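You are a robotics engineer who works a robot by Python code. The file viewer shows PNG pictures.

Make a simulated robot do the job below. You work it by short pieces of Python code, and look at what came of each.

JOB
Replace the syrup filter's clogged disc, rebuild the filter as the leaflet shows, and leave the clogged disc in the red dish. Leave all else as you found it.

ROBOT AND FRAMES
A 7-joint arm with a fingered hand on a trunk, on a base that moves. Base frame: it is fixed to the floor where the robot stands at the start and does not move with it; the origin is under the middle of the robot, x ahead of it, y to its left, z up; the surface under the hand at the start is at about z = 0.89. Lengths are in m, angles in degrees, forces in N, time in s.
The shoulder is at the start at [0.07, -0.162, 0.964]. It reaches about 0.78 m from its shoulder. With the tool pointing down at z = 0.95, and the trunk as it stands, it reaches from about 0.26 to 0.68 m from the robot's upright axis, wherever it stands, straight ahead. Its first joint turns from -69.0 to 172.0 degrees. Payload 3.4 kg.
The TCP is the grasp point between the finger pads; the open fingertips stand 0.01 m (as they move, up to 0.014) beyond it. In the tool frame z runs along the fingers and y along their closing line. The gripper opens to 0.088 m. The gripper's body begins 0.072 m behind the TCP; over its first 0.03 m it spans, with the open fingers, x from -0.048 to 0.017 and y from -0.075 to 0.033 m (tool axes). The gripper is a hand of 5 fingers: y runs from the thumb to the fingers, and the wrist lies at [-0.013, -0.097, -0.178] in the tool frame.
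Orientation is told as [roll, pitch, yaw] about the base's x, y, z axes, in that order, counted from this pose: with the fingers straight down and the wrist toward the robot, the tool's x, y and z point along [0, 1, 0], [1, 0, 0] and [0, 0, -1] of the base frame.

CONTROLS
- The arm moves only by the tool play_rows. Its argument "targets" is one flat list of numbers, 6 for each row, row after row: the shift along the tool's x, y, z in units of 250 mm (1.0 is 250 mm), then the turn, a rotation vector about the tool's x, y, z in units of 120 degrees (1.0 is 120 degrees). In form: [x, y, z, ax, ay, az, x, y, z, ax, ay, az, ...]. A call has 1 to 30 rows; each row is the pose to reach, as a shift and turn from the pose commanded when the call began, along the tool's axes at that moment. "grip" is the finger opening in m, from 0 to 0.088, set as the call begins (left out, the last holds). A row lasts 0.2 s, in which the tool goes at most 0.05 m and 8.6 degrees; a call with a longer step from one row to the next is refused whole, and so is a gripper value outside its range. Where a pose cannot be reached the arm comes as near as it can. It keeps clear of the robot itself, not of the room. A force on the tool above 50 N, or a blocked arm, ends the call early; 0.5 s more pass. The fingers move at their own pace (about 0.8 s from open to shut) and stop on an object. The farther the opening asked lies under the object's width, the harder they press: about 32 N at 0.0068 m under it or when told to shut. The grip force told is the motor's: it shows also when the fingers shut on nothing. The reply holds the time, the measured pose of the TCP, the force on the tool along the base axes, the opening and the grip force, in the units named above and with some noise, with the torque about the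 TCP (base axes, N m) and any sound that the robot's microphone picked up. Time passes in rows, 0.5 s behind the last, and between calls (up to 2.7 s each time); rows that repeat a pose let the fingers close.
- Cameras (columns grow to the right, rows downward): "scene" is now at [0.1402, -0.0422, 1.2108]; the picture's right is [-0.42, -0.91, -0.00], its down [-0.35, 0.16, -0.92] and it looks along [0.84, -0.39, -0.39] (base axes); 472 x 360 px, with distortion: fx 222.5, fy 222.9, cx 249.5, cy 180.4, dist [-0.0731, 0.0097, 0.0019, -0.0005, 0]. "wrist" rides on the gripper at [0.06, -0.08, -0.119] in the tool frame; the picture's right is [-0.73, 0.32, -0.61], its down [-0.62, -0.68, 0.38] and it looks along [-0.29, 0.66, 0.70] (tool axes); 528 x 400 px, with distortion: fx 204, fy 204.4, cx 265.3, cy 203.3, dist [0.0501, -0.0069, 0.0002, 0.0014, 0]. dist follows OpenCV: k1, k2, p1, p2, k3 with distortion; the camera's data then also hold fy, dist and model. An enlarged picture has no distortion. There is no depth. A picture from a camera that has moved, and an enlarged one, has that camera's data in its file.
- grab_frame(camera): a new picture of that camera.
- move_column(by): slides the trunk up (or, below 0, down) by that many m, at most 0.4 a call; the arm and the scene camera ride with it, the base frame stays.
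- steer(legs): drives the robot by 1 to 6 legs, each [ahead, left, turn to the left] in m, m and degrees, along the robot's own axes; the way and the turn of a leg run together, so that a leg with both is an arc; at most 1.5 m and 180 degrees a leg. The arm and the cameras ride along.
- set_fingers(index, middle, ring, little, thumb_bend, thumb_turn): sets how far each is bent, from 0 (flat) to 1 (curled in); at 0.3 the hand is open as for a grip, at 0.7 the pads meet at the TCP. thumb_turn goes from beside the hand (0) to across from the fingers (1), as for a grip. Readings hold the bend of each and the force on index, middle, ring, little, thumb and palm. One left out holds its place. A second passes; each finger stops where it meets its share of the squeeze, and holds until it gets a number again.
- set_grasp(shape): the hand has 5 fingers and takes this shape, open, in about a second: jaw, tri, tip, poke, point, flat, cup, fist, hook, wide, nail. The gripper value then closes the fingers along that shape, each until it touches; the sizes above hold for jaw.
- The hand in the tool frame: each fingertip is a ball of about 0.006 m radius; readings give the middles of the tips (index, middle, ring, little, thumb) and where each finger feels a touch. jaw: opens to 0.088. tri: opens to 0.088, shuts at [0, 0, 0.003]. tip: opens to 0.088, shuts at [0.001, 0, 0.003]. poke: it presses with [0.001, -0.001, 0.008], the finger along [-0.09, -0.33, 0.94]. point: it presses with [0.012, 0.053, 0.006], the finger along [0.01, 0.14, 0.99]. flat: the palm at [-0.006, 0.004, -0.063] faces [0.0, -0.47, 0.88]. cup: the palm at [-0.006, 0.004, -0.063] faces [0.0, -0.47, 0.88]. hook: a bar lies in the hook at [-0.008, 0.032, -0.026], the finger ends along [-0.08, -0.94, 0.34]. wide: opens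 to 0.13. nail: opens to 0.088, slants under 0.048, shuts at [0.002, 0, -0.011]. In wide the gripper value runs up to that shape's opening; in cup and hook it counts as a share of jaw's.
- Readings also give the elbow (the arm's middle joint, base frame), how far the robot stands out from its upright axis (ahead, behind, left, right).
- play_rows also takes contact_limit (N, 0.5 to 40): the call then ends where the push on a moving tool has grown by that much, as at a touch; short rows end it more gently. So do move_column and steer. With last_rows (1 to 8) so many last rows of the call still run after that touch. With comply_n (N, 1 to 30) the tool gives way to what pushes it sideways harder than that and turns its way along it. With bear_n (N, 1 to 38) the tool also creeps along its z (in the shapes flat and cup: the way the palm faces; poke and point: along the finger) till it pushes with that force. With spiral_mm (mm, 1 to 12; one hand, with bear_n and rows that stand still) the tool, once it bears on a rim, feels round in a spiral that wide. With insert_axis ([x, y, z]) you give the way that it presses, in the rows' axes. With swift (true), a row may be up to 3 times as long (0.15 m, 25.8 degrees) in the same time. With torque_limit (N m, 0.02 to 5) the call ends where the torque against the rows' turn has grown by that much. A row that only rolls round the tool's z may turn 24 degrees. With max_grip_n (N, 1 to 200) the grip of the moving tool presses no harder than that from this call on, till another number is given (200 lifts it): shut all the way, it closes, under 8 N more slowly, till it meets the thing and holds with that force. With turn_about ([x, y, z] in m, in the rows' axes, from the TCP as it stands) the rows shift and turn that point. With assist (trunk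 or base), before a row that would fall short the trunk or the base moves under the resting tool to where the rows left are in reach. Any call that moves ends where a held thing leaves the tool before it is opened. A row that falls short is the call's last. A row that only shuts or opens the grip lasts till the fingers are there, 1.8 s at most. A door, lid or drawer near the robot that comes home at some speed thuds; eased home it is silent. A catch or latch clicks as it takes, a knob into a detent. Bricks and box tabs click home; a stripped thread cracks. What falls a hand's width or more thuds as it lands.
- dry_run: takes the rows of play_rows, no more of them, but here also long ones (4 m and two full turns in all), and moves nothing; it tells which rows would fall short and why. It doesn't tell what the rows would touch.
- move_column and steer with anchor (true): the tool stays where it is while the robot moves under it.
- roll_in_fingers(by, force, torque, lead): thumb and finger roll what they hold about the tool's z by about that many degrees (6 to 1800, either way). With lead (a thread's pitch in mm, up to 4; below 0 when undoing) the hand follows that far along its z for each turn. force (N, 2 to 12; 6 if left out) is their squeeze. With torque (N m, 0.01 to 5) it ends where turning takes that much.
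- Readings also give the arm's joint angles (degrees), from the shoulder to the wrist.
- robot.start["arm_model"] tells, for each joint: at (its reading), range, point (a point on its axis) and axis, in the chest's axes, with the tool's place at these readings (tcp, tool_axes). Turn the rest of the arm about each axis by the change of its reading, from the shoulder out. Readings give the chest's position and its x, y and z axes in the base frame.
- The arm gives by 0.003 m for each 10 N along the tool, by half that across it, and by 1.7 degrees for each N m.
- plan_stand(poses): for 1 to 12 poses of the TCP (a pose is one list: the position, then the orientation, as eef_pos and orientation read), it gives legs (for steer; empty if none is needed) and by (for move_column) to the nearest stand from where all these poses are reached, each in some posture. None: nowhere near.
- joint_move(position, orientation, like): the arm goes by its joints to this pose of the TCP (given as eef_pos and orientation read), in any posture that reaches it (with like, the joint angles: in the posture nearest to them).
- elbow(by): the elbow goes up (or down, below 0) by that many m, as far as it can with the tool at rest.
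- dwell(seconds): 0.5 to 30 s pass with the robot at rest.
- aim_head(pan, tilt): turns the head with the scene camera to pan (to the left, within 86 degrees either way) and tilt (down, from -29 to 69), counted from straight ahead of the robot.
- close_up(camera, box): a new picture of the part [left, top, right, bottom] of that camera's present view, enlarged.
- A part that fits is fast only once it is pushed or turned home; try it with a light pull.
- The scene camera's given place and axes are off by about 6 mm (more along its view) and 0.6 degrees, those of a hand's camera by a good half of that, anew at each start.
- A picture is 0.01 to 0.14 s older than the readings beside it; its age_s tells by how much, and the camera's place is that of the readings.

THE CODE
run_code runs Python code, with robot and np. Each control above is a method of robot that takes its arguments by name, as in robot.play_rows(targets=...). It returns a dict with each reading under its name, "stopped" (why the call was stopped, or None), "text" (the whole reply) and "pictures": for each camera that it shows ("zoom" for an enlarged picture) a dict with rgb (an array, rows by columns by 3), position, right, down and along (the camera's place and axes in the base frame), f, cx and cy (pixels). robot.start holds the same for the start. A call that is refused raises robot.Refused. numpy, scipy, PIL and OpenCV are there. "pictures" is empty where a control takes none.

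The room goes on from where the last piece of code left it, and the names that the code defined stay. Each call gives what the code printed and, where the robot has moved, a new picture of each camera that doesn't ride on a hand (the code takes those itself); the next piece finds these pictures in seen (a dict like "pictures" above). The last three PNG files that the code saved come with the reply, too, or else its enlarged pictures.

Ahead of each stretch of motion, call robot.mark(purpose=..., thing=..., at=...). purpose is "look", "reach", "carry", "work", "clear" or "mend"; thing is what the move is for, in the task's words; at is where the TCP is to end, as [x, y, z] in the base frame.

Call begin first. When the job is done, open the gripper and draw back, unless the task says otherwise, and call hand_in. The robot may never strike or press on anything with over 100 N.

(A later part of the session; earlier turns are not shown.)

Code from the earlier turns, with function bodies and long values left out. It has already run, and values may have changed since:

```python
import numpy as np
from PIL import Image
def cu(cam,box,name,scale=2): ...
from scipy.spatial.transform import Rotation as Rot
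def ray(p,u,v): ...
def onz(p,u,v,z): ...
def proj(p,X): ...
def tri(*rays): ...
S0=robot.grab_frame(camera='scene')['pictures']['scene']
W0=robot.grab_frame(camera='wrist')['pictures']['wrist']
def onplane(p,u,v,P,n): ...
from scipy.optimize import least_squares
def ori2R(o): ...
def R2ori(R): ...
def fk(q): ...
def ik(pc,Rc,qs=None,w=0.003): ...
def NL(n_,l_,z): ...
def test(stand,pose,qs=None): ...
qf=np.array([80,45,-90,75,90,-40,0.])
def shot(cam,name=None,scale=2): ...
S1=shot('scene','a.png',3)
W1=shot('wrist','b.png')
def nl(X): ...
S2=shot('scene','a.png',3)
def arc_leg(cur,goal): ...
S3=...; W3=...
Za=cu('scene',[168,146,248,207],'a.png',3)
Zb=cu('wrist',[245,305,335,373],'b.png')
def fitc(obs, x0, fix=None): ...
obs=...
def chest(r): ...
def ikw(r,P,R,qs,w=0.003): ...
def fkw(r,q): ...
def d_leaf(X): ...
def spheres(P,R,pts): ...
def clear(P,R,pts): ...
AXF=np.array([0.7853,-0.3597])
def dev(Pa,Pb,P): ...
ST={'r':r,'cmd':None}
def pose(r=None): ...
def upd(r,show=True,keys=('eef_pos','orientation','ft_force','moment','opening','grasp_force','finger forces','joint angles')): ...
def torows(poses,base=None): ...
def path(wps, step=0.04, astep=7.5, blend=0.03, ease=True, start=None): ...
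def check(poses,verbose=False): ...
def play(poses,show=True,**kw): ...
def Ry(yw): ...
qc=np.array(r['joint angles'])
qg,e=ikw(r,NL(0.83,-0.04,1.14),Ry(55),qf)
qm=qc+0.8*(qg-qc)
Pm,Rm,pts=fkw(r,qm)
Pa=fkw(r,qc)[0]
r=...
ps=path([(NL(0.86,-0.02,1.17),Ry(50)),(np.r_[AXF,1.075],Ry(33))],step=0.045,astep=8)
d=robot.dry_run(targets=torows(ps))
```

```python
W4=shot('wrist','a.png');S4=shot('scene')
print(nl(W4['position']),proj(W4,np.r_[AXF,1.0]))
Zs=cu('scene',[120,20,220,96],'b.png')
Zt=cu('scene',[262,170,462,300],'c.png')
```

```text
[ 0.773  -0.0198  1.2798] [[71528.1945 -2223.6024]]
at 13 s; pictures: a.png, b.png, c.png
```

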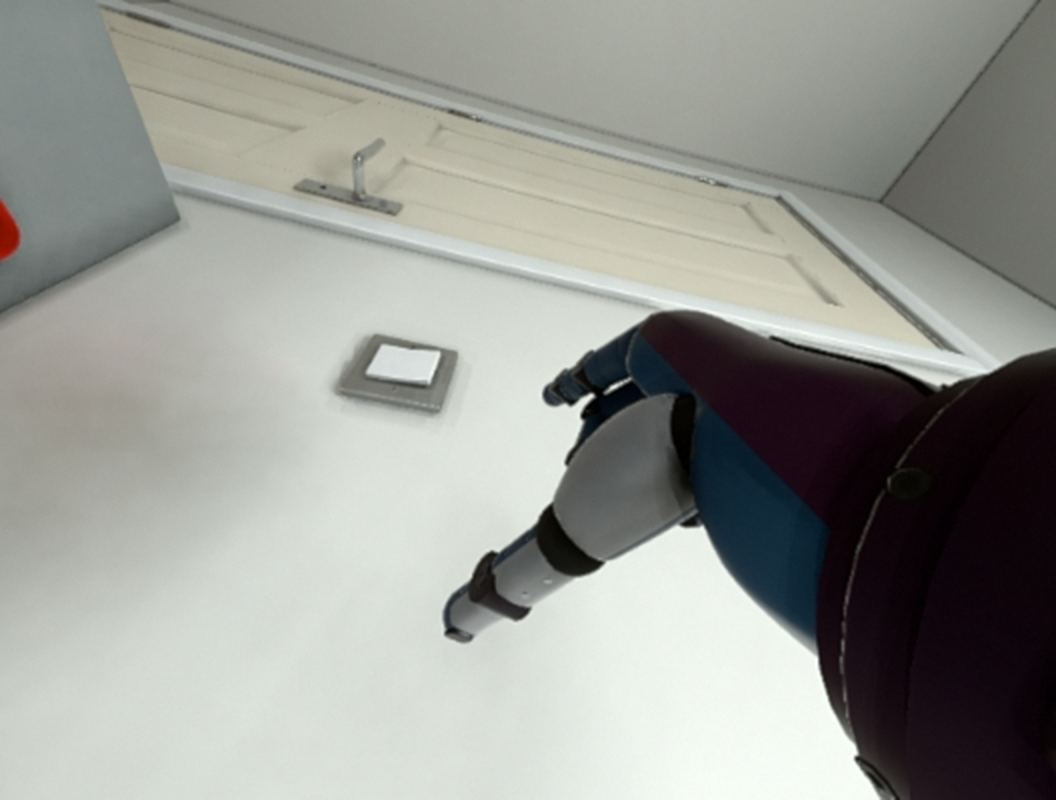

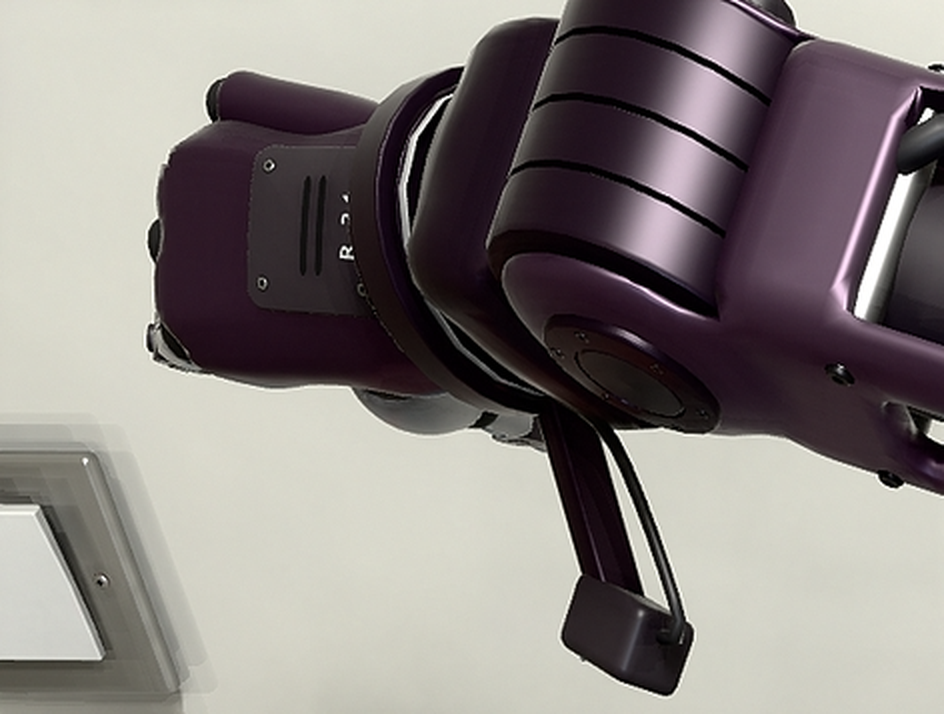

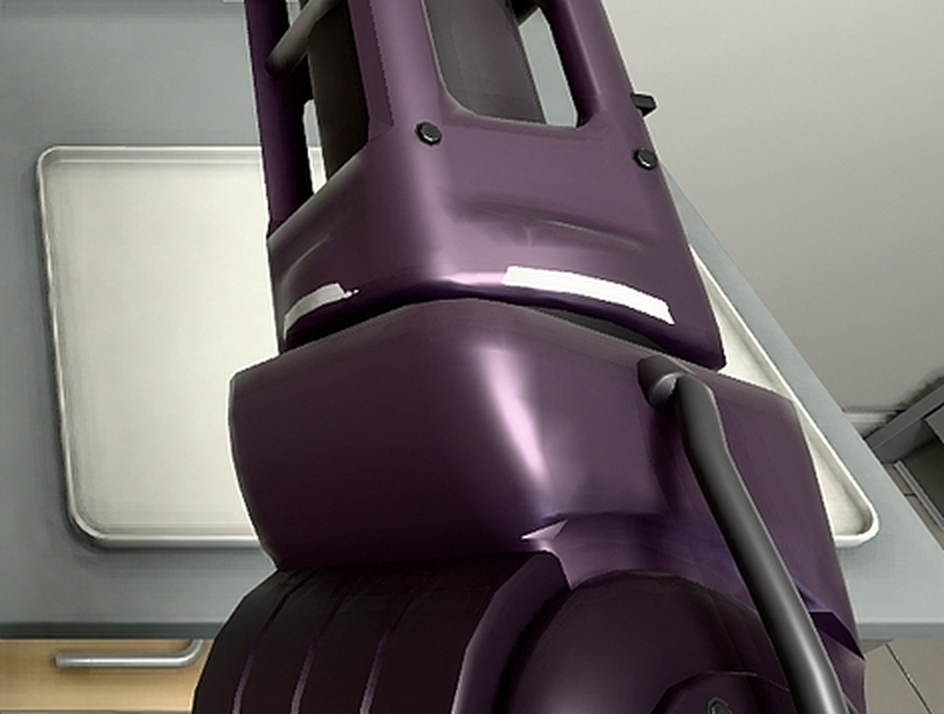

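```python
ps=path([(NL(0.865,-0.02,1.17),Ry(50)),(np.r_[AXF,1.065],Ry(35))],step=0.045,astep=8)
r=play(ps,grip=0.062);print(r['fingertips'])
W5=shot('wrist','a.png');print(proj(W5,np.r_[AXF,1.0]))
u,v=proj(W5,np.r_[AXF,0.985])[0]
Z5=cu('wrist',[int(u-90),int(v-70),int(u+90),int(v+66)],'b.png',3)
Zs5=cu('scene',[150,85,270,205],'c.png')
```

```text
t 15.8 stopped: None NL [ 0.8612 -0.0242  1.0639]
  eef_pos [0.7833, -0.3588, 1.0639] | orientation [0.1, 0.2, 11.8] | ft_force [0.1, 0.8, 0.1] | moment [0.0, 0.03, 0.01] | opening 0.0606 | grasp_force 0.1 | finger forces [0.0, 0.0, 0.0, 0.0, 0.0, 0.1] | joint angles [102.3, 59.5, -106.7, 83.0, 73.8, -54.6, 40.5]
  >> joints allow a turn about the tool's z of: [80.0, -70.0]
[[-0.0011, 0.0373, 0.0029], [-0.0077, -0.0029, -0.0386], [-0.0209, -0.0059, -0.0463], [-0.031, -0.007, -0.0508], [-0.0002, -0.0379, 0.0024]]
[[223.3813 257.533 ]]
at 16 s; pictures: scene, a.png, b.png, c.png
```

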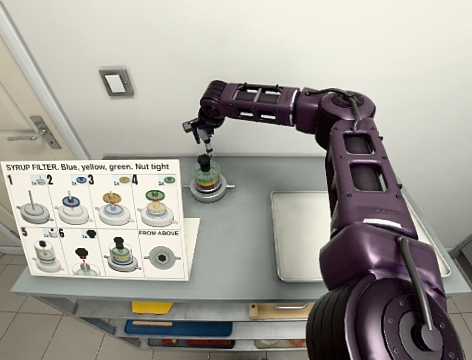

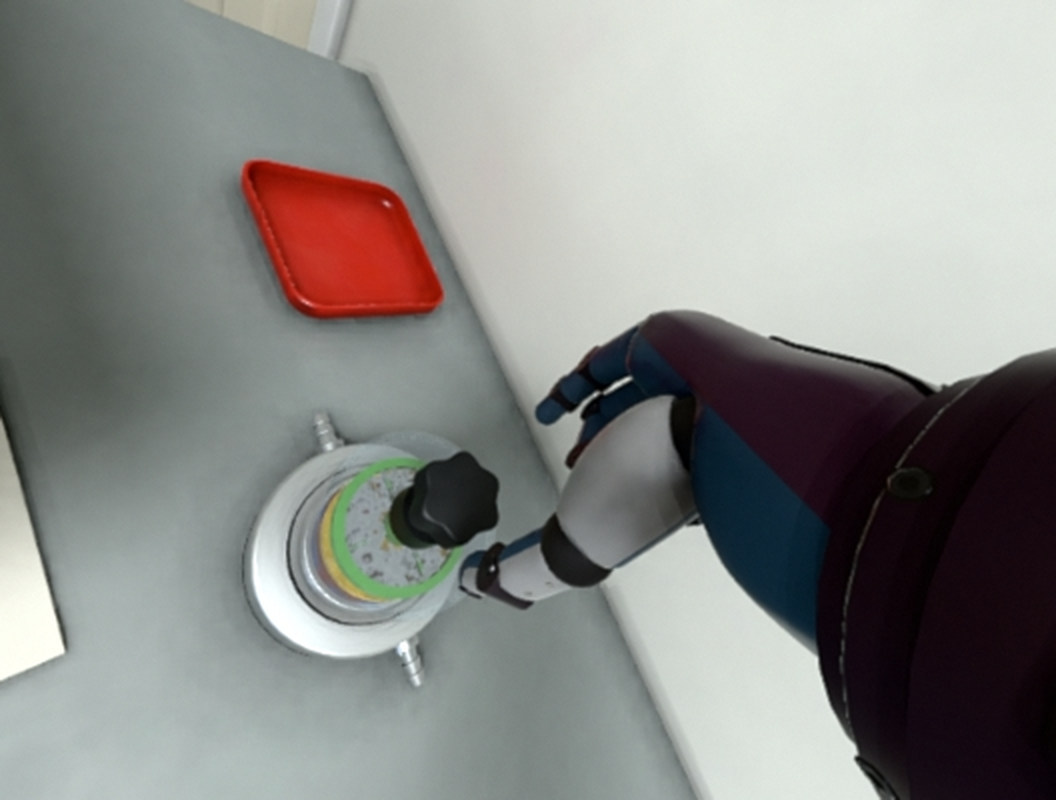

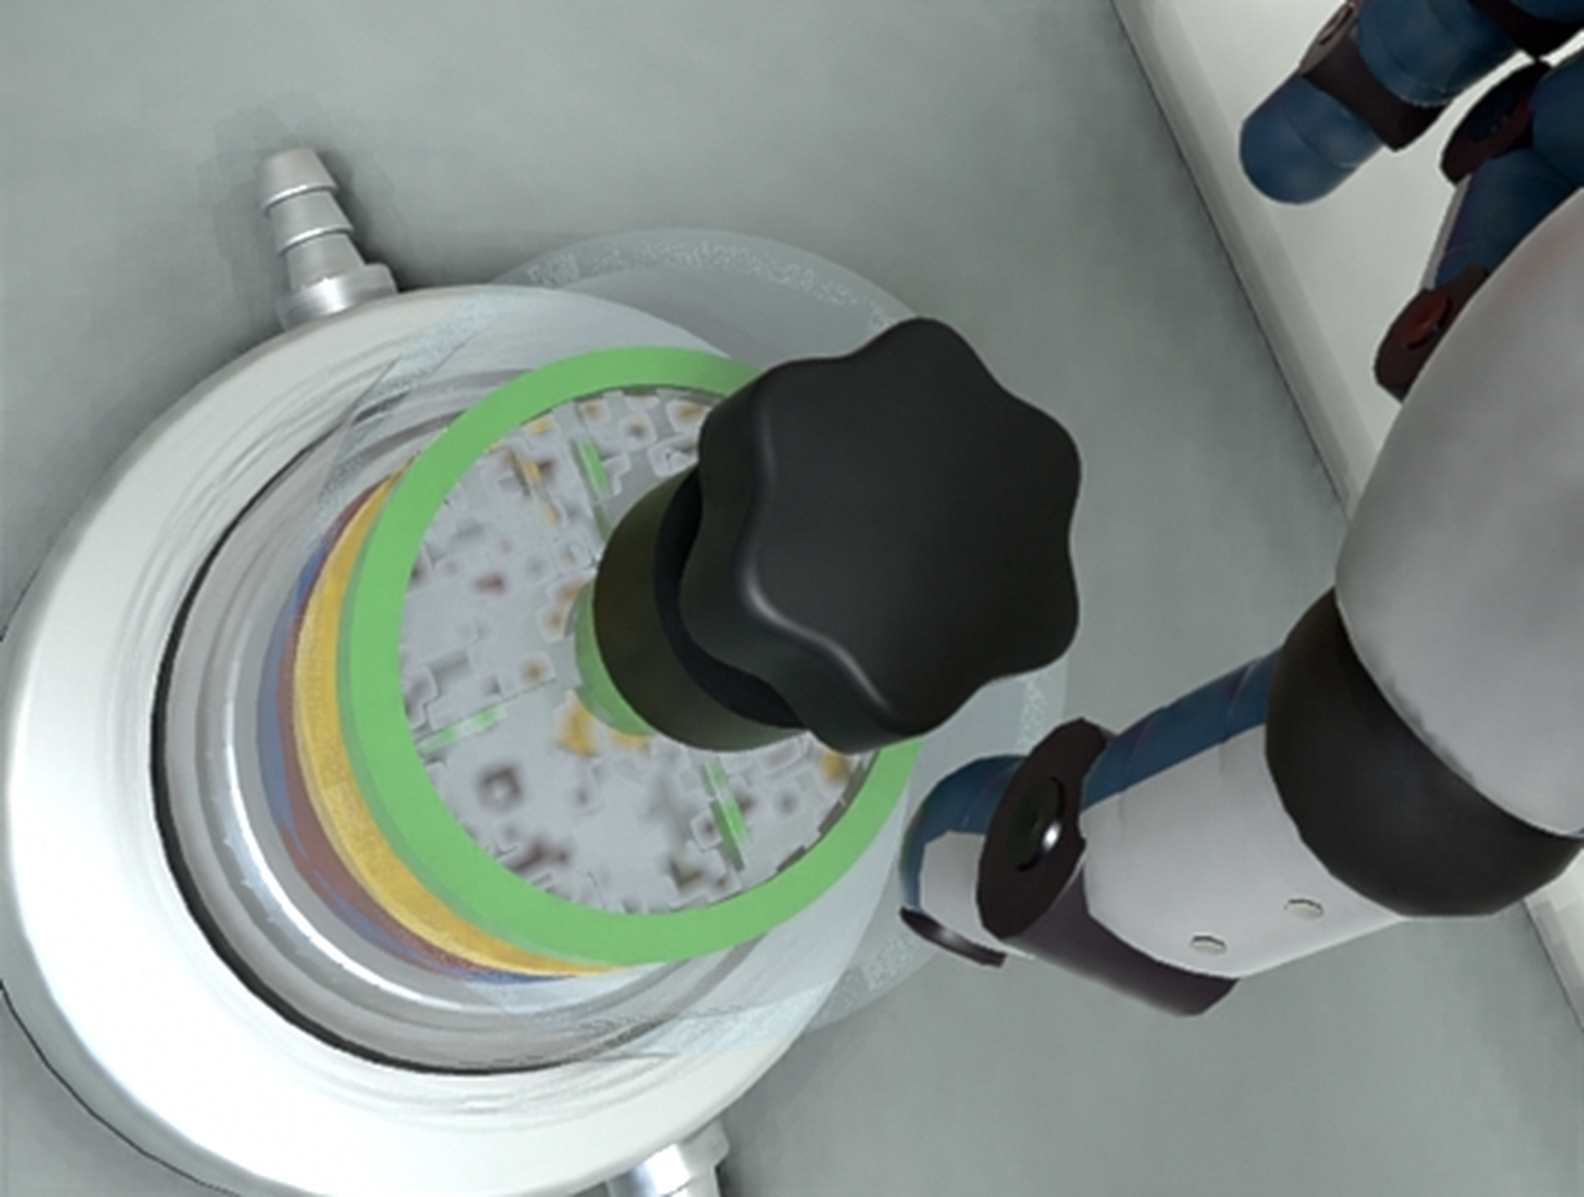

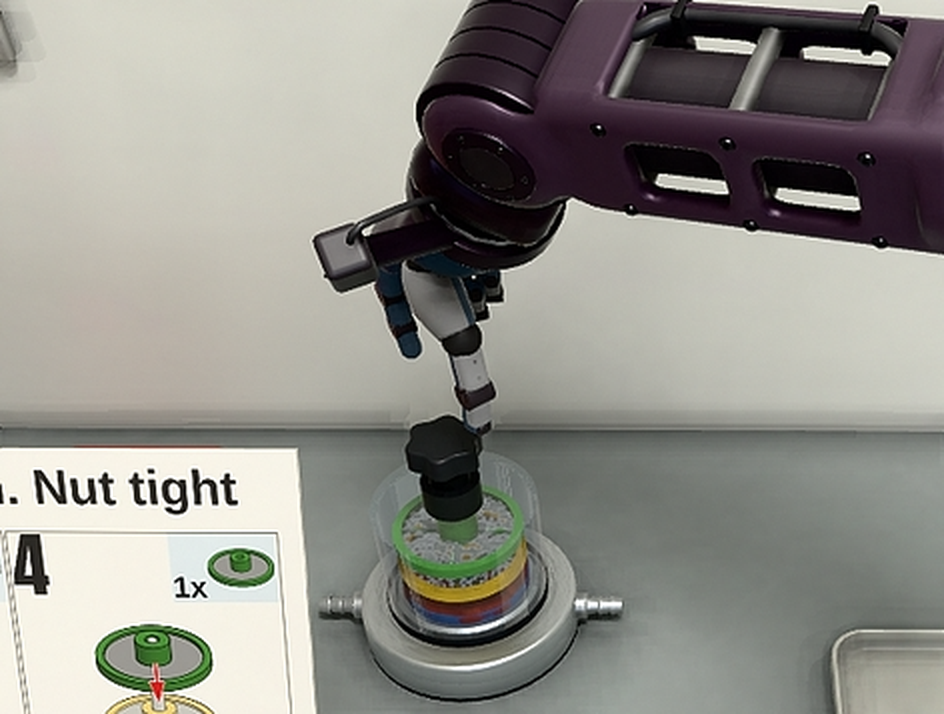

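```python
def tipsw(r):
    P,R=pose(r);return P+np.array(r['fingertips'])@R.T
r5=r
tw=tipsw(r)
print('wrist',(proj(Z5,tw[[0,4]])+.5)*3-.5,'scene',(proj(Zs5,tw[[0,4]])+.5)*2-.5)
obs5=[('green',Z5,3,[(640,346),(540,365),(450,425),(385,505),(352,640),(375,770),(430,865),(530,938),(650,963),(780,925),(870,835),(918,745),(720,356)]),
('baset',Z5,3,[(500,285),(400,293),(250,365),(120,490),(620,305),(700,345)]),
('bowlb',Z5,3,[(310,445),(215,550),(160,680),(155,800),(200,930),(300,1025),(400,1065),(490,1075)]),
('bowlt',Z5,3,[(690,229),(600,243),(520,272),(800,252),(900,310),(1065,670),(1055,740),(900,975),(830,1022)]),
('hubb',Z5,3,[(670,478),(615,540),(594,610),(610,680),(660,732),(730,751),(790,735)]),
('hubt',Z5,3,[(690,478),(662,535),(655,590),(680,660),(730,708),(790,726)]),
]
obsW=obs5+[o for o in obs if o[1] is Zb]
x0=dict(ax=AXF,c=dict(green=[.036,.955],baset=[.062,.9],bowlb=[.047,.905],bowlt=[.047,.97],hubb=[.015,.97],hubt=[.015,.99]))
ax,c,sd=fitc(obsW,x0)
print(ax,nl([*ax,0]),sd)
for k,v in c.items(): print(k,v)
X,e=tri(ray(Z5,912/3,520/3),ray(Zb,661/2,454/2));print(X,e)
for u,v in[(925,320),(1075,440),(1070,640),(905,732),(750,600),(762,385)]:
    P=onz(Z5,u/3,v/3,1.016);D=P[:2]-ax;print(P,np.round(np.linalg.norm(D),4),np.round(np.degrees(np.arctan2(D[1],D[0]))+23))
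print('dish',[nl(onz(W5,u/2,v/2,0.892)) for u,v in[(243,160),(393,186),(447,308),(303,313)]])
```

```text
wrist [[1298.43    172.9734]
 [ 981.7749  896.9963]] scene [[401.6718 335.3698]
 [465.8538 405.4757]]
[ 0.7809 -0.3525] [ 0.8566 -0.0194  0.    ] 0.0006666748320291026
green [0.0354 0.9698]
baset [0.0593 0.9225]
bowlb [0.0455 0.9228]
bowlt [0.0452 0.9849]
hubb [0.0154 0.9854]
hubt [0.0149 1.0015]
[ 0.7806 -0.3525  1.0291] [0.0004920246105927921, 0.000492024610592963]
[ 0.8064 -0.342   1.016 ] 0.0275 45.0
[ 0.8105 -0.364   1.016 ] 0.0317 2.0
[ 0.7926 -0.3774  1.016 ] 0.0275 -42.0
[ 0.7721 -0.3689  1.016 ] 0.0186 -95.0
[ 0.77   -0.3484  1.016 ] 0.0116 182.0
[ 0.7866 -0.3345  1.016 ] 0.0189 96.0
dish [array([0.8784, 0.2897, 0.892 ]), array([1.0068, 0.2951, 0.892 ]), array([1.0069, 0.1547, 0.892 ]), array([0.8772, 0.1544, 0.892 ])]
at 16 s; pictures: none, as the robot has not moved
```

```python
Fa=cu('wrist',[245,180,305,225],'a.png')
Fb=cu('wrist',[215,260,275,305],'b.png')
Fc=cu('scene',[178,130,238,175],'c.png')
print((proj(Fa,tw[0])+.5)*2-.5,(proj(Fb,tw[4])+.5)*2-.5,(proj(Fc,tw[[0,4]])+.5)*2-.5,Fa['f'],Fb['f'],Fc['f'])
```

```text
[[507.8887 514.8434]] [[408.7524 549.7513]] [[300.7928 165.118 ]
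 [472.2995 352.4544]] 1798.2 1805.3 1724.9
at 16 s; pictures: a.png, b.png, c.png
```

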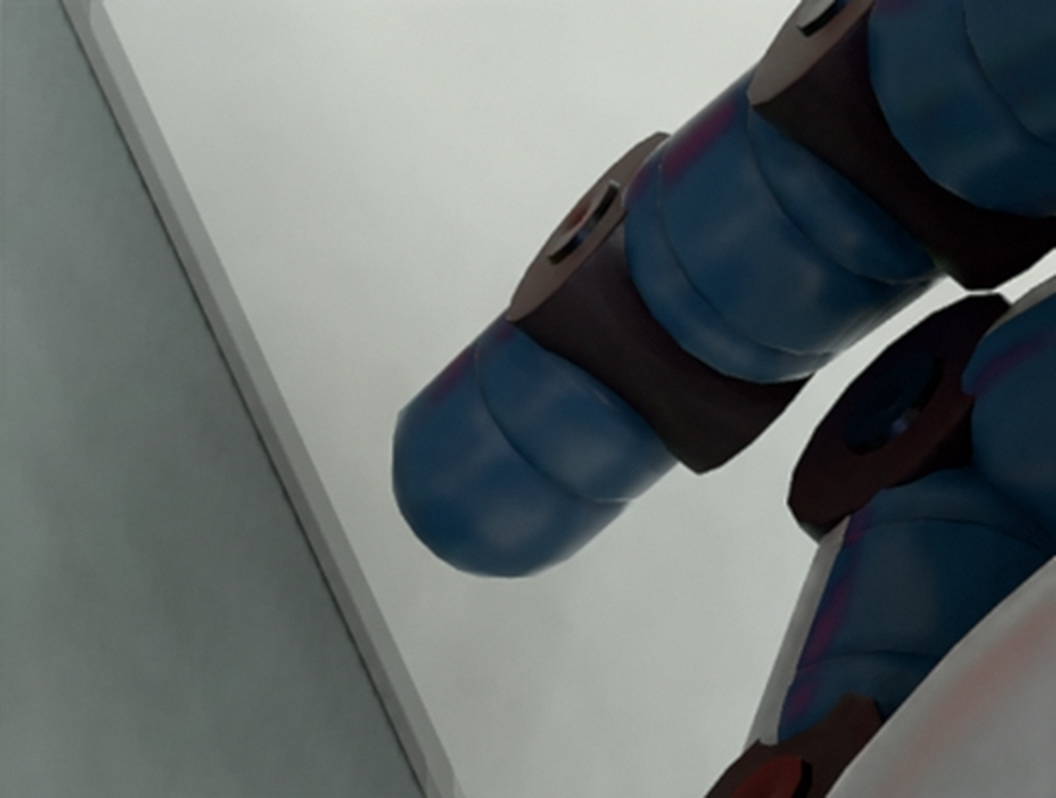

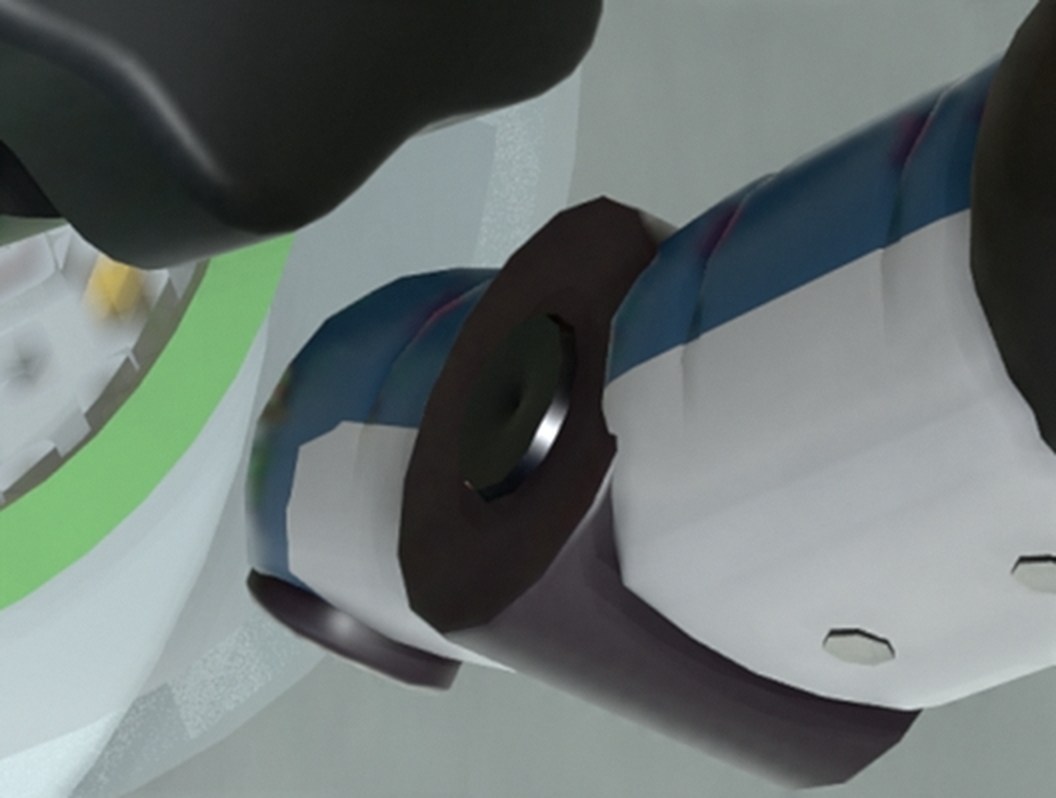

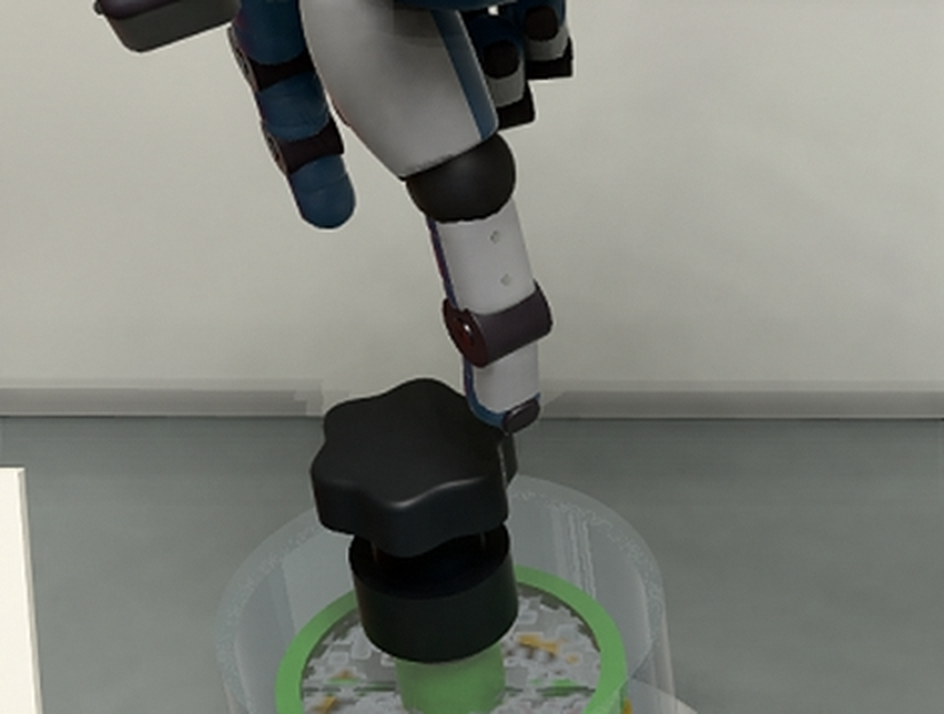

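```python
CAL={'w':np.zeros(6),'s':np.zeros(6)}
def cor(p,k,cal=None):
    d=(CAL if cal is None else cal)[k]
    M=np.array([p['right'],p['down'],p['along']]).T
    M2=M@Rot.from_rotvec(d[3:]).as_matrix()
    q={a:b for a,b in p.items()};q['position']=np.array(p['position'])+M@d[:3];q['right'],q['down'],q['along']=M2.T
    return q
def px(uv,s): return (np.array(uv,float)+.5)/s-.5
# known points: (pic,kind,scale,uv,X,sigma px)
KN=[(Fa,'w',2,(501,467),tw[0],3),(Fb,'w',2,(440,460),tw[4],12),(Fc,'s',2,(327,200),tw[0],2),(Fc,'s',2,(500,392),tw[4],3)]
PTS={'TR':[(W1,'w',2,(658,629),.6),(S1,'s',3,(765,645),.6),(Za,'s',3,(217,228),2),(S2,'s',3,(626,69),.6)],
'TL':[(W1,'w',2,(434,286),.6),(S1,'s',3,(319,647),.6),(W3,'w',2,(448,312),.6),(S3,'s',3,(3,481),.6),(S2,'s',3,(79,156),.6)],
'BR':[(W0,'w',2,(601,792),.7),(W1,'w',2,(436,732),.7),(S0,'s',3,(774,744),.7),(S1,'s',3,(767,978),.7),(S3,'s',3,(566,838),.7)],
'corner':[(W0,'w',2,(191,286),.6),(W1,'w',2,(180,427),.6),(W3,'w',2,(187,390),.6),(S0,'s',3,(125,790),.6),(S1,'s',3,(244,1029),.6),(S2,'s',3,(214,546),.6),(S3,'s',3,(32,870),.6)],
'foot':[(W5,'w',2,(65,652),.6),(S3,'s',3,(601,654),.6)],
'knob':[(Z5,'w',3,(912,520),2.5),(Zb,'w',2,(661,454),2),(Za,'s',3,(650,202),2)],
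'barbR':[(W5,'w',2,(418,684),.8),(Za,'s',3,(1187,704),2)],
'barbL':[(Z5,'w',3,(289,160),2.5),(Za,'s',3,(273,704),2)]}
CIR=[(n,p,'s' if p is Za else 'w',s,pts,1.3) for n,p,s,pts in obs+obs5]
CN=dict(green=[.036,.965],baseb=[.06,.885],bowlb=[.046,.915],bowlt=[.046,.98],hubb=[.015,.98],hubt=[.015,.995],yelb=[.036,.94],blub=[.036,.92],baset=[.06,.915])
def circ_res(q,pts,s,cen,rad):
    th=np.linspace(0,2*np.pi,241);C=proj(q,cen+rad*np.stack([np.cos(th),np.sin(th),0*th],1))
    U=px(pts,s);A=C[:-1];D=C[1:]-C[:-1]
    out=[]
    for u in U:
        i=np.argmin(np.linalg.norm(A+D/2-u,axis=1));out.append(np.cross(np.r_[D[i],0],np.r_[u-A[i],0])[2]/np.linalg.norm(D[i]))
    return np.array(out)
def bundle(extra=None):
    pn=list(PTS);cn=list(CN)
    P0=[tri(*[ray(p,*px(uv,s)) for p,k,s,uv,sg in PTS[n]])[0] for n in pn]
    v0=np.r_[CAL['w'],CAL['s'],AXF,np.ravel(P0),np.ravel([CN[n] for n in cn])]
    def un(v):
        return {'w':v[:6],'s':v[6:12]},v[12:14],dict(zip(pn,v[14:14+3*len(pn)].reshape(-1,3))),dict(zip(cn,v[14+3*len(pn):].reshape(-1,2)))
    def f(v):
        cal,ax,PP,CC=un(v)
        res=[cal['w']/np.array([.003,.003,.004,.005,.005,.005]),cal['s']/np.array([.005,.005,.008,.009,.009,.009])]
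        for p,k,s,uv,X,sg in KN: res.append((proj(cor(p,k,cal),X)[0]-px(uv,s))/sg)
        for n in pn:
            for p,k,s,uv,sg in PTS[n]: res.append((proj(cor(p,k,cal),PP[n])[0]-px(uv,s))/sg)
        for n,p,k,s,pts,sg in CIR: res.append(circ_res(cor(p,k,cal),pts,s,np.r_[ax,CC[n][1]],CC[n][0])/sg)
        res.append([(CC['yelb'][0]-CC['green'][0])/2e-4,(CC['blub'][0]-CC['green'][0])/2e-4,(CC['baseb'][0]-CC['baset'][0])/1e-3,*((PP['knob'][:2]-ax)/5e-4)])
        if extra: res.append(extra(cal,ax,PP,CC))
        return np.concatenate(res)
    s=least_squares(f,v0,x_scale=0.005,loss='soft_l1',diff_step=None)
    sd=np.sqrt(np.diag(np.linalg.inv(s.jac.T@s.jac)))
    print('rms',np.std(s.fun),'sd',sd[:14]);return un(s.x)
cal,ax,PP,CC=bundle()
print(cal,ax,nl([*ax,0]))
for k,v in PP.items(): print(k,nl(v))
for k,v in CC.items(): print(k,v)
```

```text
rms 0.6945726339672318 sd [0.0005 0.0003 0.0014 0.001  0.0019 0.0019 0.0023 0.0023 0.0018 0.0031 0.0033 0.0022 0.0011 0.0005]
{'w': array([-0.0002,  0.0031, -0.0014,  0.0037,  0.0019,  0.0011]), 's': array([-0.0049, -0.0059,  0.0031,  0.0049,  0.0001, -0.0101])} [ 0.7806 -0.3545] [ 0.857  -0.0213  0.    ]
TR [ 0.6918 -0.0107  1.1537]
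TL [0.6866 0.408  1.1558]
BR [ 0.5415 -0.0107  0.8964]
corner [0.4976 0.4441 0.8876]
foot [ 0.733  -0.0098  0.8918]
knob [ 0.8569 -0.0214  1.0277]
barbR [ 0.8571 -0.1101  0.905 ]
barbL [0.8577 0.0689 0.9026]
green [0.0358 0.9682]
baseb [0.0605 0.8883]
bowlb [0.046  0.9182]
bowlt [0.0453 0.9832]
hubb [0.0158 0.9846]
hubt [0.0156 1.0011]
yelb [0.0358 0.9432]
blub [0.0358 0.9243]
baset [0.0599 0.9197]
at 16 s; pictures: none, as the robot has not moved
```

```python
CAL=cal;AXF=ax.copy();ZT=0.889
def d_leaf(X):
    n_,l_,z=nl(X);a=np.array([0.541,0.892]);b=np.array([0.694,1.155]);p=np.array([n_,z])
    t=np.clip((p-a)@(b-a)/((b-a)@(b-a)),0,1);d2=np.linalg.norm(p-a-t*(b-a))
    return np.hypot(d2,max(0,-0.011-l_,l_-0.41))
q=cor(Z5,'w')
for u,v in[(925,320),(1075,440),(1070,640),(905,732),(750,600),(762,385),(1000,385),(1069,540),(985,683)]:
    P=onz(q,*px((u,v),3),1.027);D=P[:2]-AXF;print(np.round(np.linalg.norm(D),4),np.round(np.degrees(np.arctan2(D[1],D[0]))+23))
print('dish',[nl(onz(cor(W5,'w'),u/2,v/2,0.903)) for u,v in[(243,160),(393,186),(447,308),(303,313)]])
ps=path([(np.r_[AXF,1.0245],Ry(33))],step=0.02);check(ps)
```

```text
0.0206 61.0
0.0216 2.0
0.0207 -57.0
0.0201 -119.0
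0.0189 183.0
0.0198 120.0
0.0179 30.0
0.018 -28.0
0.0172 -89.0
dish [array([0.8733, 0.2769, 0.903 ]), array([0.9975, 0.2827, 0.903 ]), array([0.9974, 0.1467, 0.903 ]), array([0.872, 0.146, 0.903])]
rows 4 leaflet (np.float64(0.017), 'cam') wall (np.float64(0.094), 'fing') ik err 0.0 q end [ 88.  60. -93.  84.  64. -57.  45.]
at 16 s; pictures: none, as the robot has not moved
```

```python
robot.mark(purpose='reach',thing='filter nut',at=[float(AXF[0]),float(AXF[1]),1.0245])
Pk=np.r_[AXF,1.0245]
ps=path([(np.r_[AXF,1.045],Ry(34)),(Pk,Ry(34))],step=0.015,blend=0.005)
r=play(ps,contact_limit=5)
if r['stopped'] is None:
    r=upd(robot.play_rows(targets=[0]*6,grip=0.0));print(r['fingertips'])
W6=shot('wrist');Z6=cu('wrist',[190,160,330,310],'a.png')
Zs6=cu('scene',[165,115,255,205],'b.png')
```

```text
t 18.6 stopped: None NL [ 0.8568 -0.0214  1.0265]
  eef_pos [0.7803, -0.3545, 1.0265] | orientation [0.0, 0.0, 11.0] | ft_force [-0.8, -0.2, 0.3] | moment [-0.04, 0.01, 0.0] | opening 0.0606 | grasp_force 0.1 | finger forces [0.0, 0.0, 0.1, 0.0, 0.0, 0.0] | joint angles [97.6, 59.1, -107.4, 84.2, 68.6, -50.9, 46.4]
  >> joints allow a turn about the tool's z of: [80.0, -70.0]
t 20.3 stopped: None NL [ 0.8585 -0.0209  1.0252]
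  eef_pos [0.7821, -0.3547, 1.0252] | orientation [0.0, 0.0, 10.9] | ft_force [-2.0, -0.6, 0.0] | moment [-0.04, -0.05, 0.02] | opening 0.031 | grasp_force 31.6 | finger forces [24.2, 0.0, 0.0, 0.0, 25.4, 0.0] | joint angles [97.6, 59.3, -107.4, 84.4, 68.5, -51.0, 46.5]
  >> mean force: [-0.02, 0.18, -0.01]
  >> touch: [[0.0011, 0.0184, 0.0023], -, -, -, [-0.0011, -0.0188, 0.0017]]
  >> joints allow a turn about the tool's z of: [80.0, -70.0]
[[0.0009, 0.0212, 0.0027], [-0.0081, -0.0033, -0.0416], [-0.0209, -0.0058, -0.0493], [-0.0309, -0.0074, -0.052], [0.0005, -0.0223, 0.0018]]
at 20 s; pictures: scene, a.png, b.png
```

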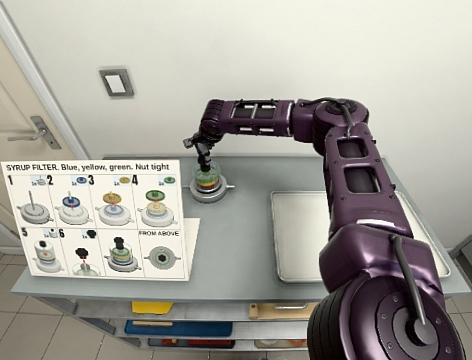

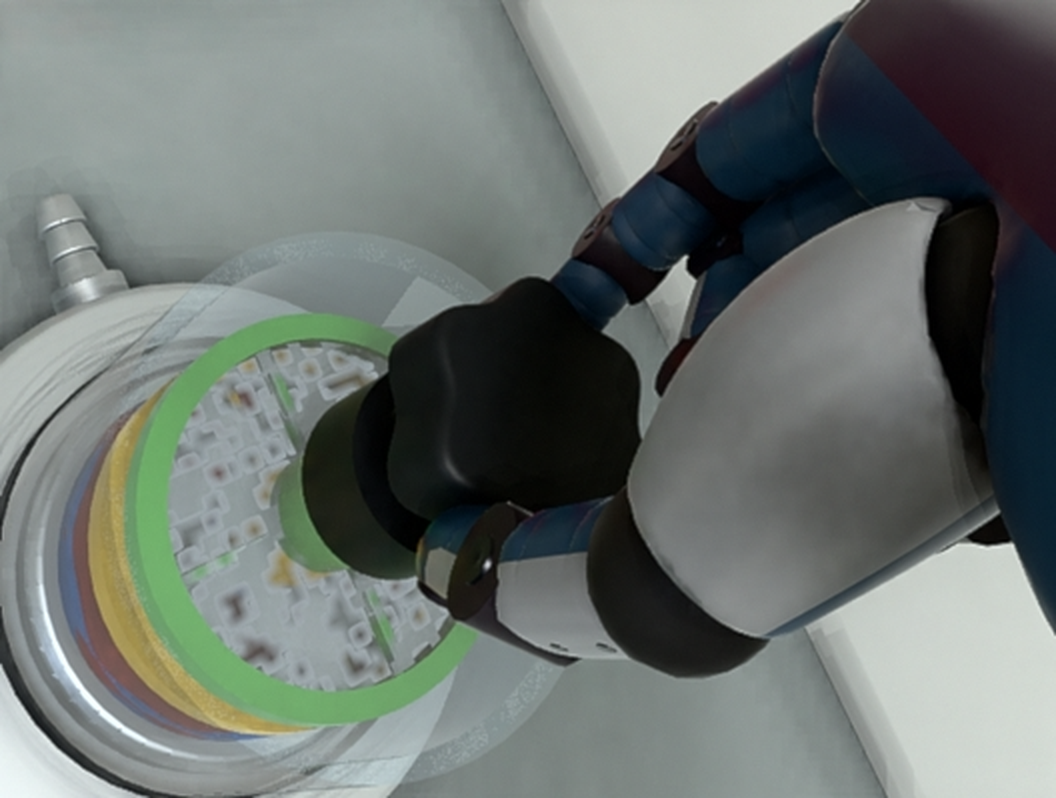

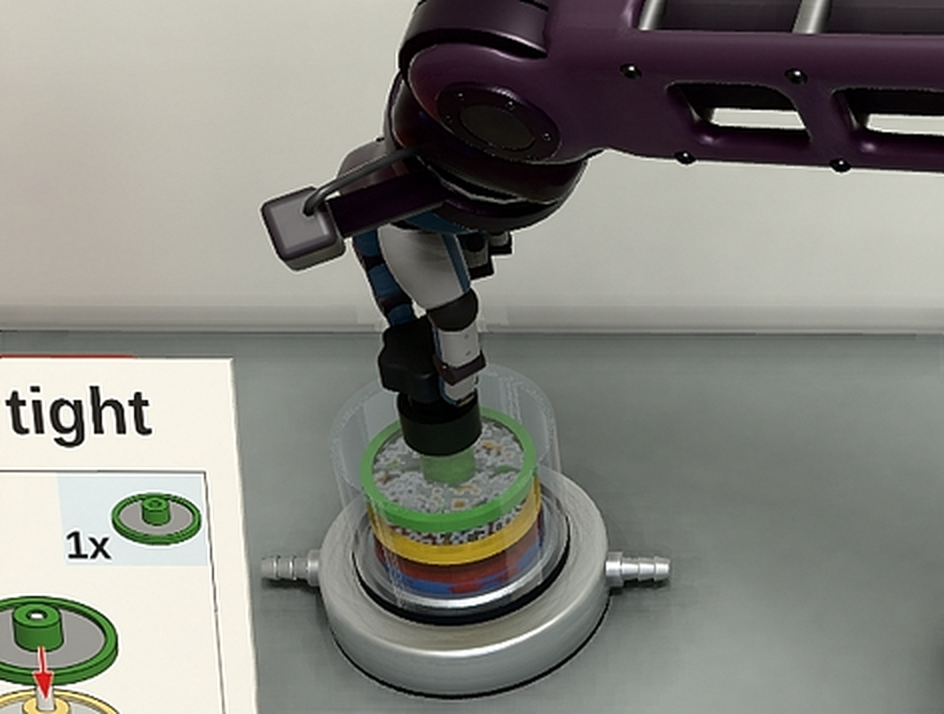

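```python
rs=[robot.grab_frame(camera='wrist') for i in range(8)]
print(rs[0].keys())
print(np.array([x['pictures']['wrist']['position'] for x in rs]))
robot.mark(purpose='work',thing='filter nut',at=[float(AXF[0]),float(AXF[1]),1.025])
def spin(deg,n,dz=0,**kw):
    t=[]
    for i in range(1,n+1): t+=[0,0,dz*i/n/0.25,0,0,deg*i/n/120]
    return upd(robot.play_rows(targets=t,**kw))
r=spin(-6,3,torque_limit=1.0);print(r['fingertips'])
```

```text
dict_keys(['stopped', 'text', 'taken', 'pictures'])
[[ 0.6902 -0.3114  1.1466]
 [ 0.6902 -0.3114  1.1466]
 [ 0.6902 -0.3114  1.1466]
 [ 0.6902 -0.3114  1.1466]
 [ 0.6902 -0.3114  1.1466]
 [ 0.6902 -0.3114  1.1466]
 [ 0.6902 -0.3114  1.1466]
 [ 0.6902 -0.3114  1.1466]]
t 21.3 stopped: None NL [ 0.8561 -0.0237  1.0267]
  eef_pos [0.7788, -0.3563, 1.0267] | orientation [-0.2, 0.0, 16.5] | ft_force [-3.1, -1.8, 0.1] | moment [-0.01, 0.0, -0.02] | opening 0.0275 | grasp_force 32.8 | finger forces [26.5, 0.1, 0.1, 0.1, 30.4, 0.1] | joint angles [97.1, 59.9, -106.7, 83.4, 72.6, -48.4, 37.7]
  >> touch: [[0.0009, 0.0197, 0.0031], -, -, -, [0.0002, -0.0175, 0.002]]
  >> joints allow a turn about the tool's z of: [90.0, -70.0]
[[0.0002, 0.0217, 0.0031], [-0.0082, -0.0024, -0.0487], [-0.0206, -0.0062, -0.0534], [-0.0311, -0.0052, -0.0579], [0.0002, -0.0196, 0.002]]
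at 21 s; pictures: scene
```

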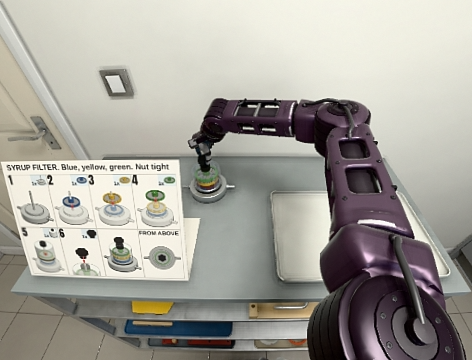

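```python
CAMT=np.array([0.06,-0.08,-0.119])
Mt=ori2R(robot.start['orientation']).T@np.array([W0['right'],W0['down'],W0['along']]).T
print(Mt.T, ori2R([0,0,0]).T@(W0['position']-np.array(robot.start['eef_pos'])))
def campose(p):
    R=np.array([p['right'],p['down'],p['along']]).T@Mt.T
    U,_,V=np.linalg.svd(R);R=U@V
    return np.array(p['position'])-R@CAMT,R
W7=shot('wrist')
for nm,p in dict(W0=W0,W1=W1,W3=W3,W4=W4,W5=W5,W6=W6,W7=W7).items():
    P,R=campose(p);print(nm,P,np.round(R2ori(R),2))
print(fkw(r,np.array(r['joint angles']))[0])
Z7=cu('wrist',[190,160,330,310],'a.png')
Zs7=cu('scene',[165,115,255,205],'b.png')
```

```text
[[-0.7266  0.3245 -0.6056]
 [-0.6234 -0.6819  0.3826]
 [-0.2888  0.6555  0.6977]] [ 0.0598 -0.0807 -0.1194]
W0 [0.5477 0.0203 1.07  ] [ 0.  0. -0.]
W1 [0.5469 0.0206 1.3394] [ 0.02 -0.04 -0.01]
W3 [ 0.6002 -0.035   1.3403] [ 0.01 -0.08 21.71]
W4 [ 0.8543 -0.2855  1.2972] [-62.46 -13.89  72.67]
W5 [ 0.7835 -0.3593  1.0651] [-0.02 -0.04 11.95]
W6 [ 0.7804 -0.3553  1.0279] [-0.08 -0.15 10.92]
W7 [ 0.7786 -0.3547  1.0266] [-0.22 -0.18 16.62]
[ 0.7762 -0.3538  1.0278]
at 21 s; pictures: a.png, b.png
```

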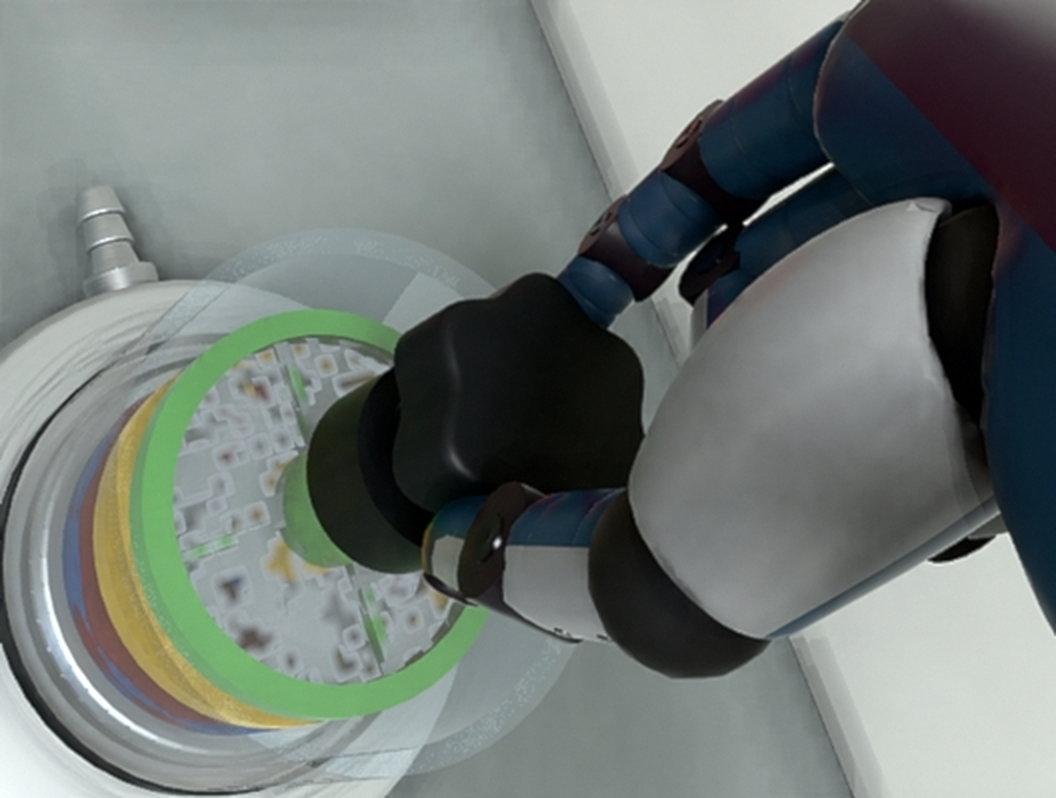

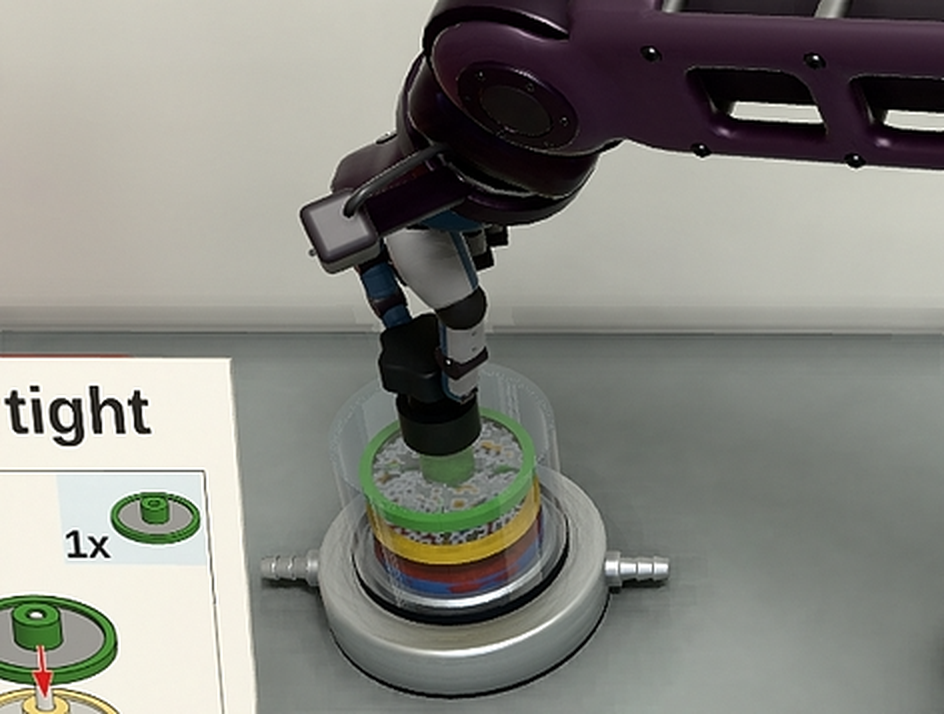

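```python
r=spin(-10,3,torque_limit=1.0);print(r['fingertips'])
Z8=cu('wrist',[190,160,330,310],'a.png')
def lobes(Z,pts,z,s=2):
    q=cor(Z,'w')
    for uv in pts:
        D=onz(q,*px(uv,s),z)[:2]-AXF;print(np.round(np.linalg.norm(D),4),np.round(np.degrees(np.arctan2(D[1],D[0]))+23),end='; ')
    print()
lobes(Z6,[(527,278),(635,365)],1.027);lobes(Z7,[(535,273),(639,362)],1.027)
```

```text
t 22.4 stopped: None NL [ 0.8561 -0.024   1.0267]
  eef_pos [0.7787, -0.3566, 1.0267] | orientation [0.0, -0.1, 27.0] | ft_force [-1.7, -1.5, -0.9] | moment [-0.05, -0.02, -0.05] | opening 0.0277 | grasp_force 32.0 | finger forces [26.5, 0.0, 0.0, 0.0, 29.7, 0.1] | joint angles [95.6, 60.7, -104.6, 80.4, 82.5, -45.2, 19.4]
  >> touch: [[0.0002, 0.0201, 0.0027], -, -, -, [0.0001, -0.0176, 0.0019]]
  >> joints allow a turn about the tool's z of: [100.0, -60.0]
[[0.0002, 0.0217, 0.0031], [-0.0077, -0.0016, -0.0489], [-0.0211, -0.0042, -0.0548], [-0.0299, -0.005, -0.0582], [0.0002, -0.0196, 0.002]]
0.0212 61.0; 0.0234 -0.0; 
0.0207 70.0; 0.0212 6.0;
at 22 s; pictures: scene, a.png
```

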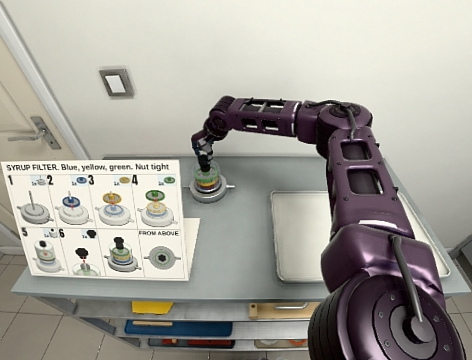

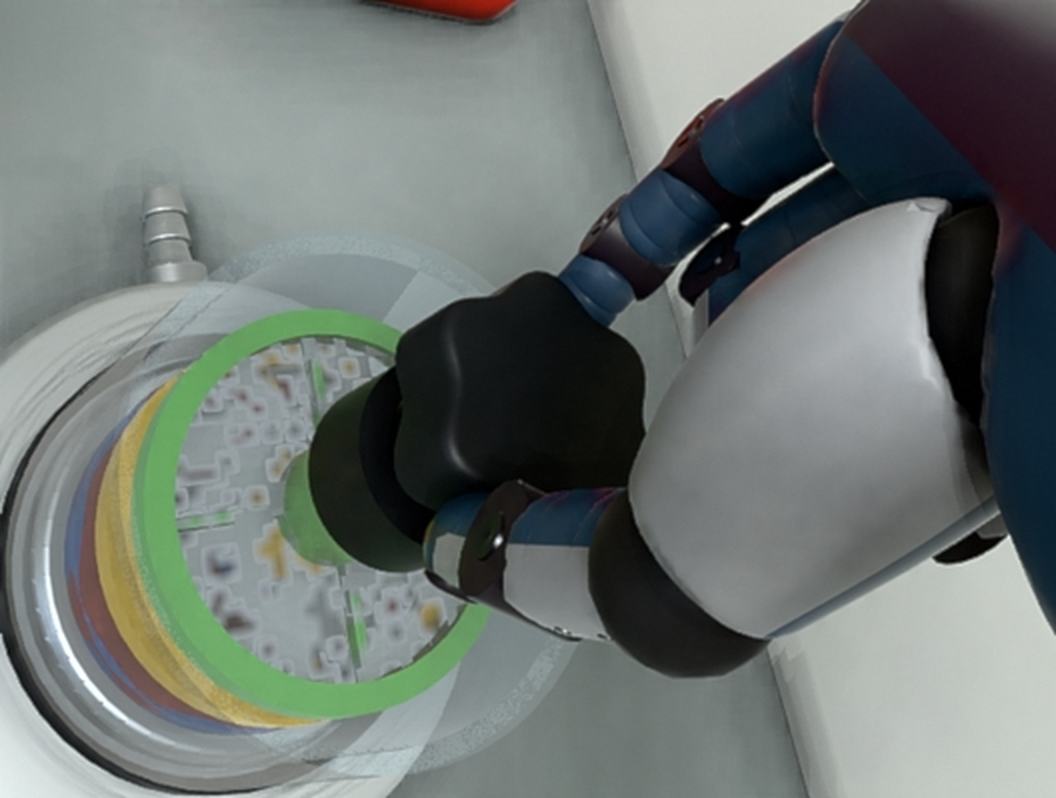

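```python
r=spin(-24,3,dz=-0.0001,torque_limit=1.0)
Z9=cu('wrist',[190,160,330,310],'a.png');Zs9=cu('scene',[180,135,230,185],'s9.png')
r=upd(robot.roll_in_fingers(by=-360,lead=-1.5,force=8));print(r['fingertips'])
Z10=cu('wrist',[190,160,330,310],'b.png');Zs10=cu('scene',[180,135,230,185],'s10.png')
im=Image.new('RGB',(1888,714));im.paste(Image.open('s9.png'),(0,0));im.paste(Image.open('s10.png'),(944,0));im.save('c.png')
import os
os.remove('s9.png');os.remove('s10.png')
```

```text
t 23.3 stopped: None NL [ 0.8567 -0.0227  1.0269]
  eef_pos [0.7797, -0.3556, 1.0269] | orientation [-0.1, 0.0, 51.0] | ft_force [-2.3, -3.1, 0.6] | moment [-0.04, 0.03, -0.04] | opening 0.0281 | grasp_force 32.5 | finger forces [26.4, 0.1, 0.0, 0.1, 30.0, 0.1] | joint angles [89.4, 58.7, -95.4, 68.0, 107.2, -50.0, -26.3]
  >> touch: [[0.0004, 0.0197, 0.0026], -, -, -, [0.0004, -0.0172, 0.002]]
  >> joints allow a turn about the tool's z of: [120.0, -30.0]
t 85.5 stopped: None NL [ 0.8562 -0.0214  1.0313]
  eef_pos [0.7798, -0.3543, 1.0313] | orientation [0.0, 0.0, 49.7] | ft_force [-0.5, 0.6, -0.4] | moment [0.04, 0.0, 0.02] | opening 0.0418 | grasp_force 0.0 | finger forces [0.1, 0.0, 0.0, 0.0, 0.1, 0.0] | joint angles [78.5, 58.4, -75.4, 68.7, 95.7, -57.4, -22.2]
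  >> mean force: [0.11, 0.05, -0.31]
  >> fingers rolled: -360.0
  >> strokes: 6
[[-0.0001, 0.0267, 0.0048], [-0.0074, -0.0037, -0.0388], [-0.0209, -0.0056, -0.0458], [-0.0299, -0.0076, -0.0521], [-0.0004, -0.0282, 0.0029]]
at 86 s; pictures: scene, a.png, b.png, c.png
```

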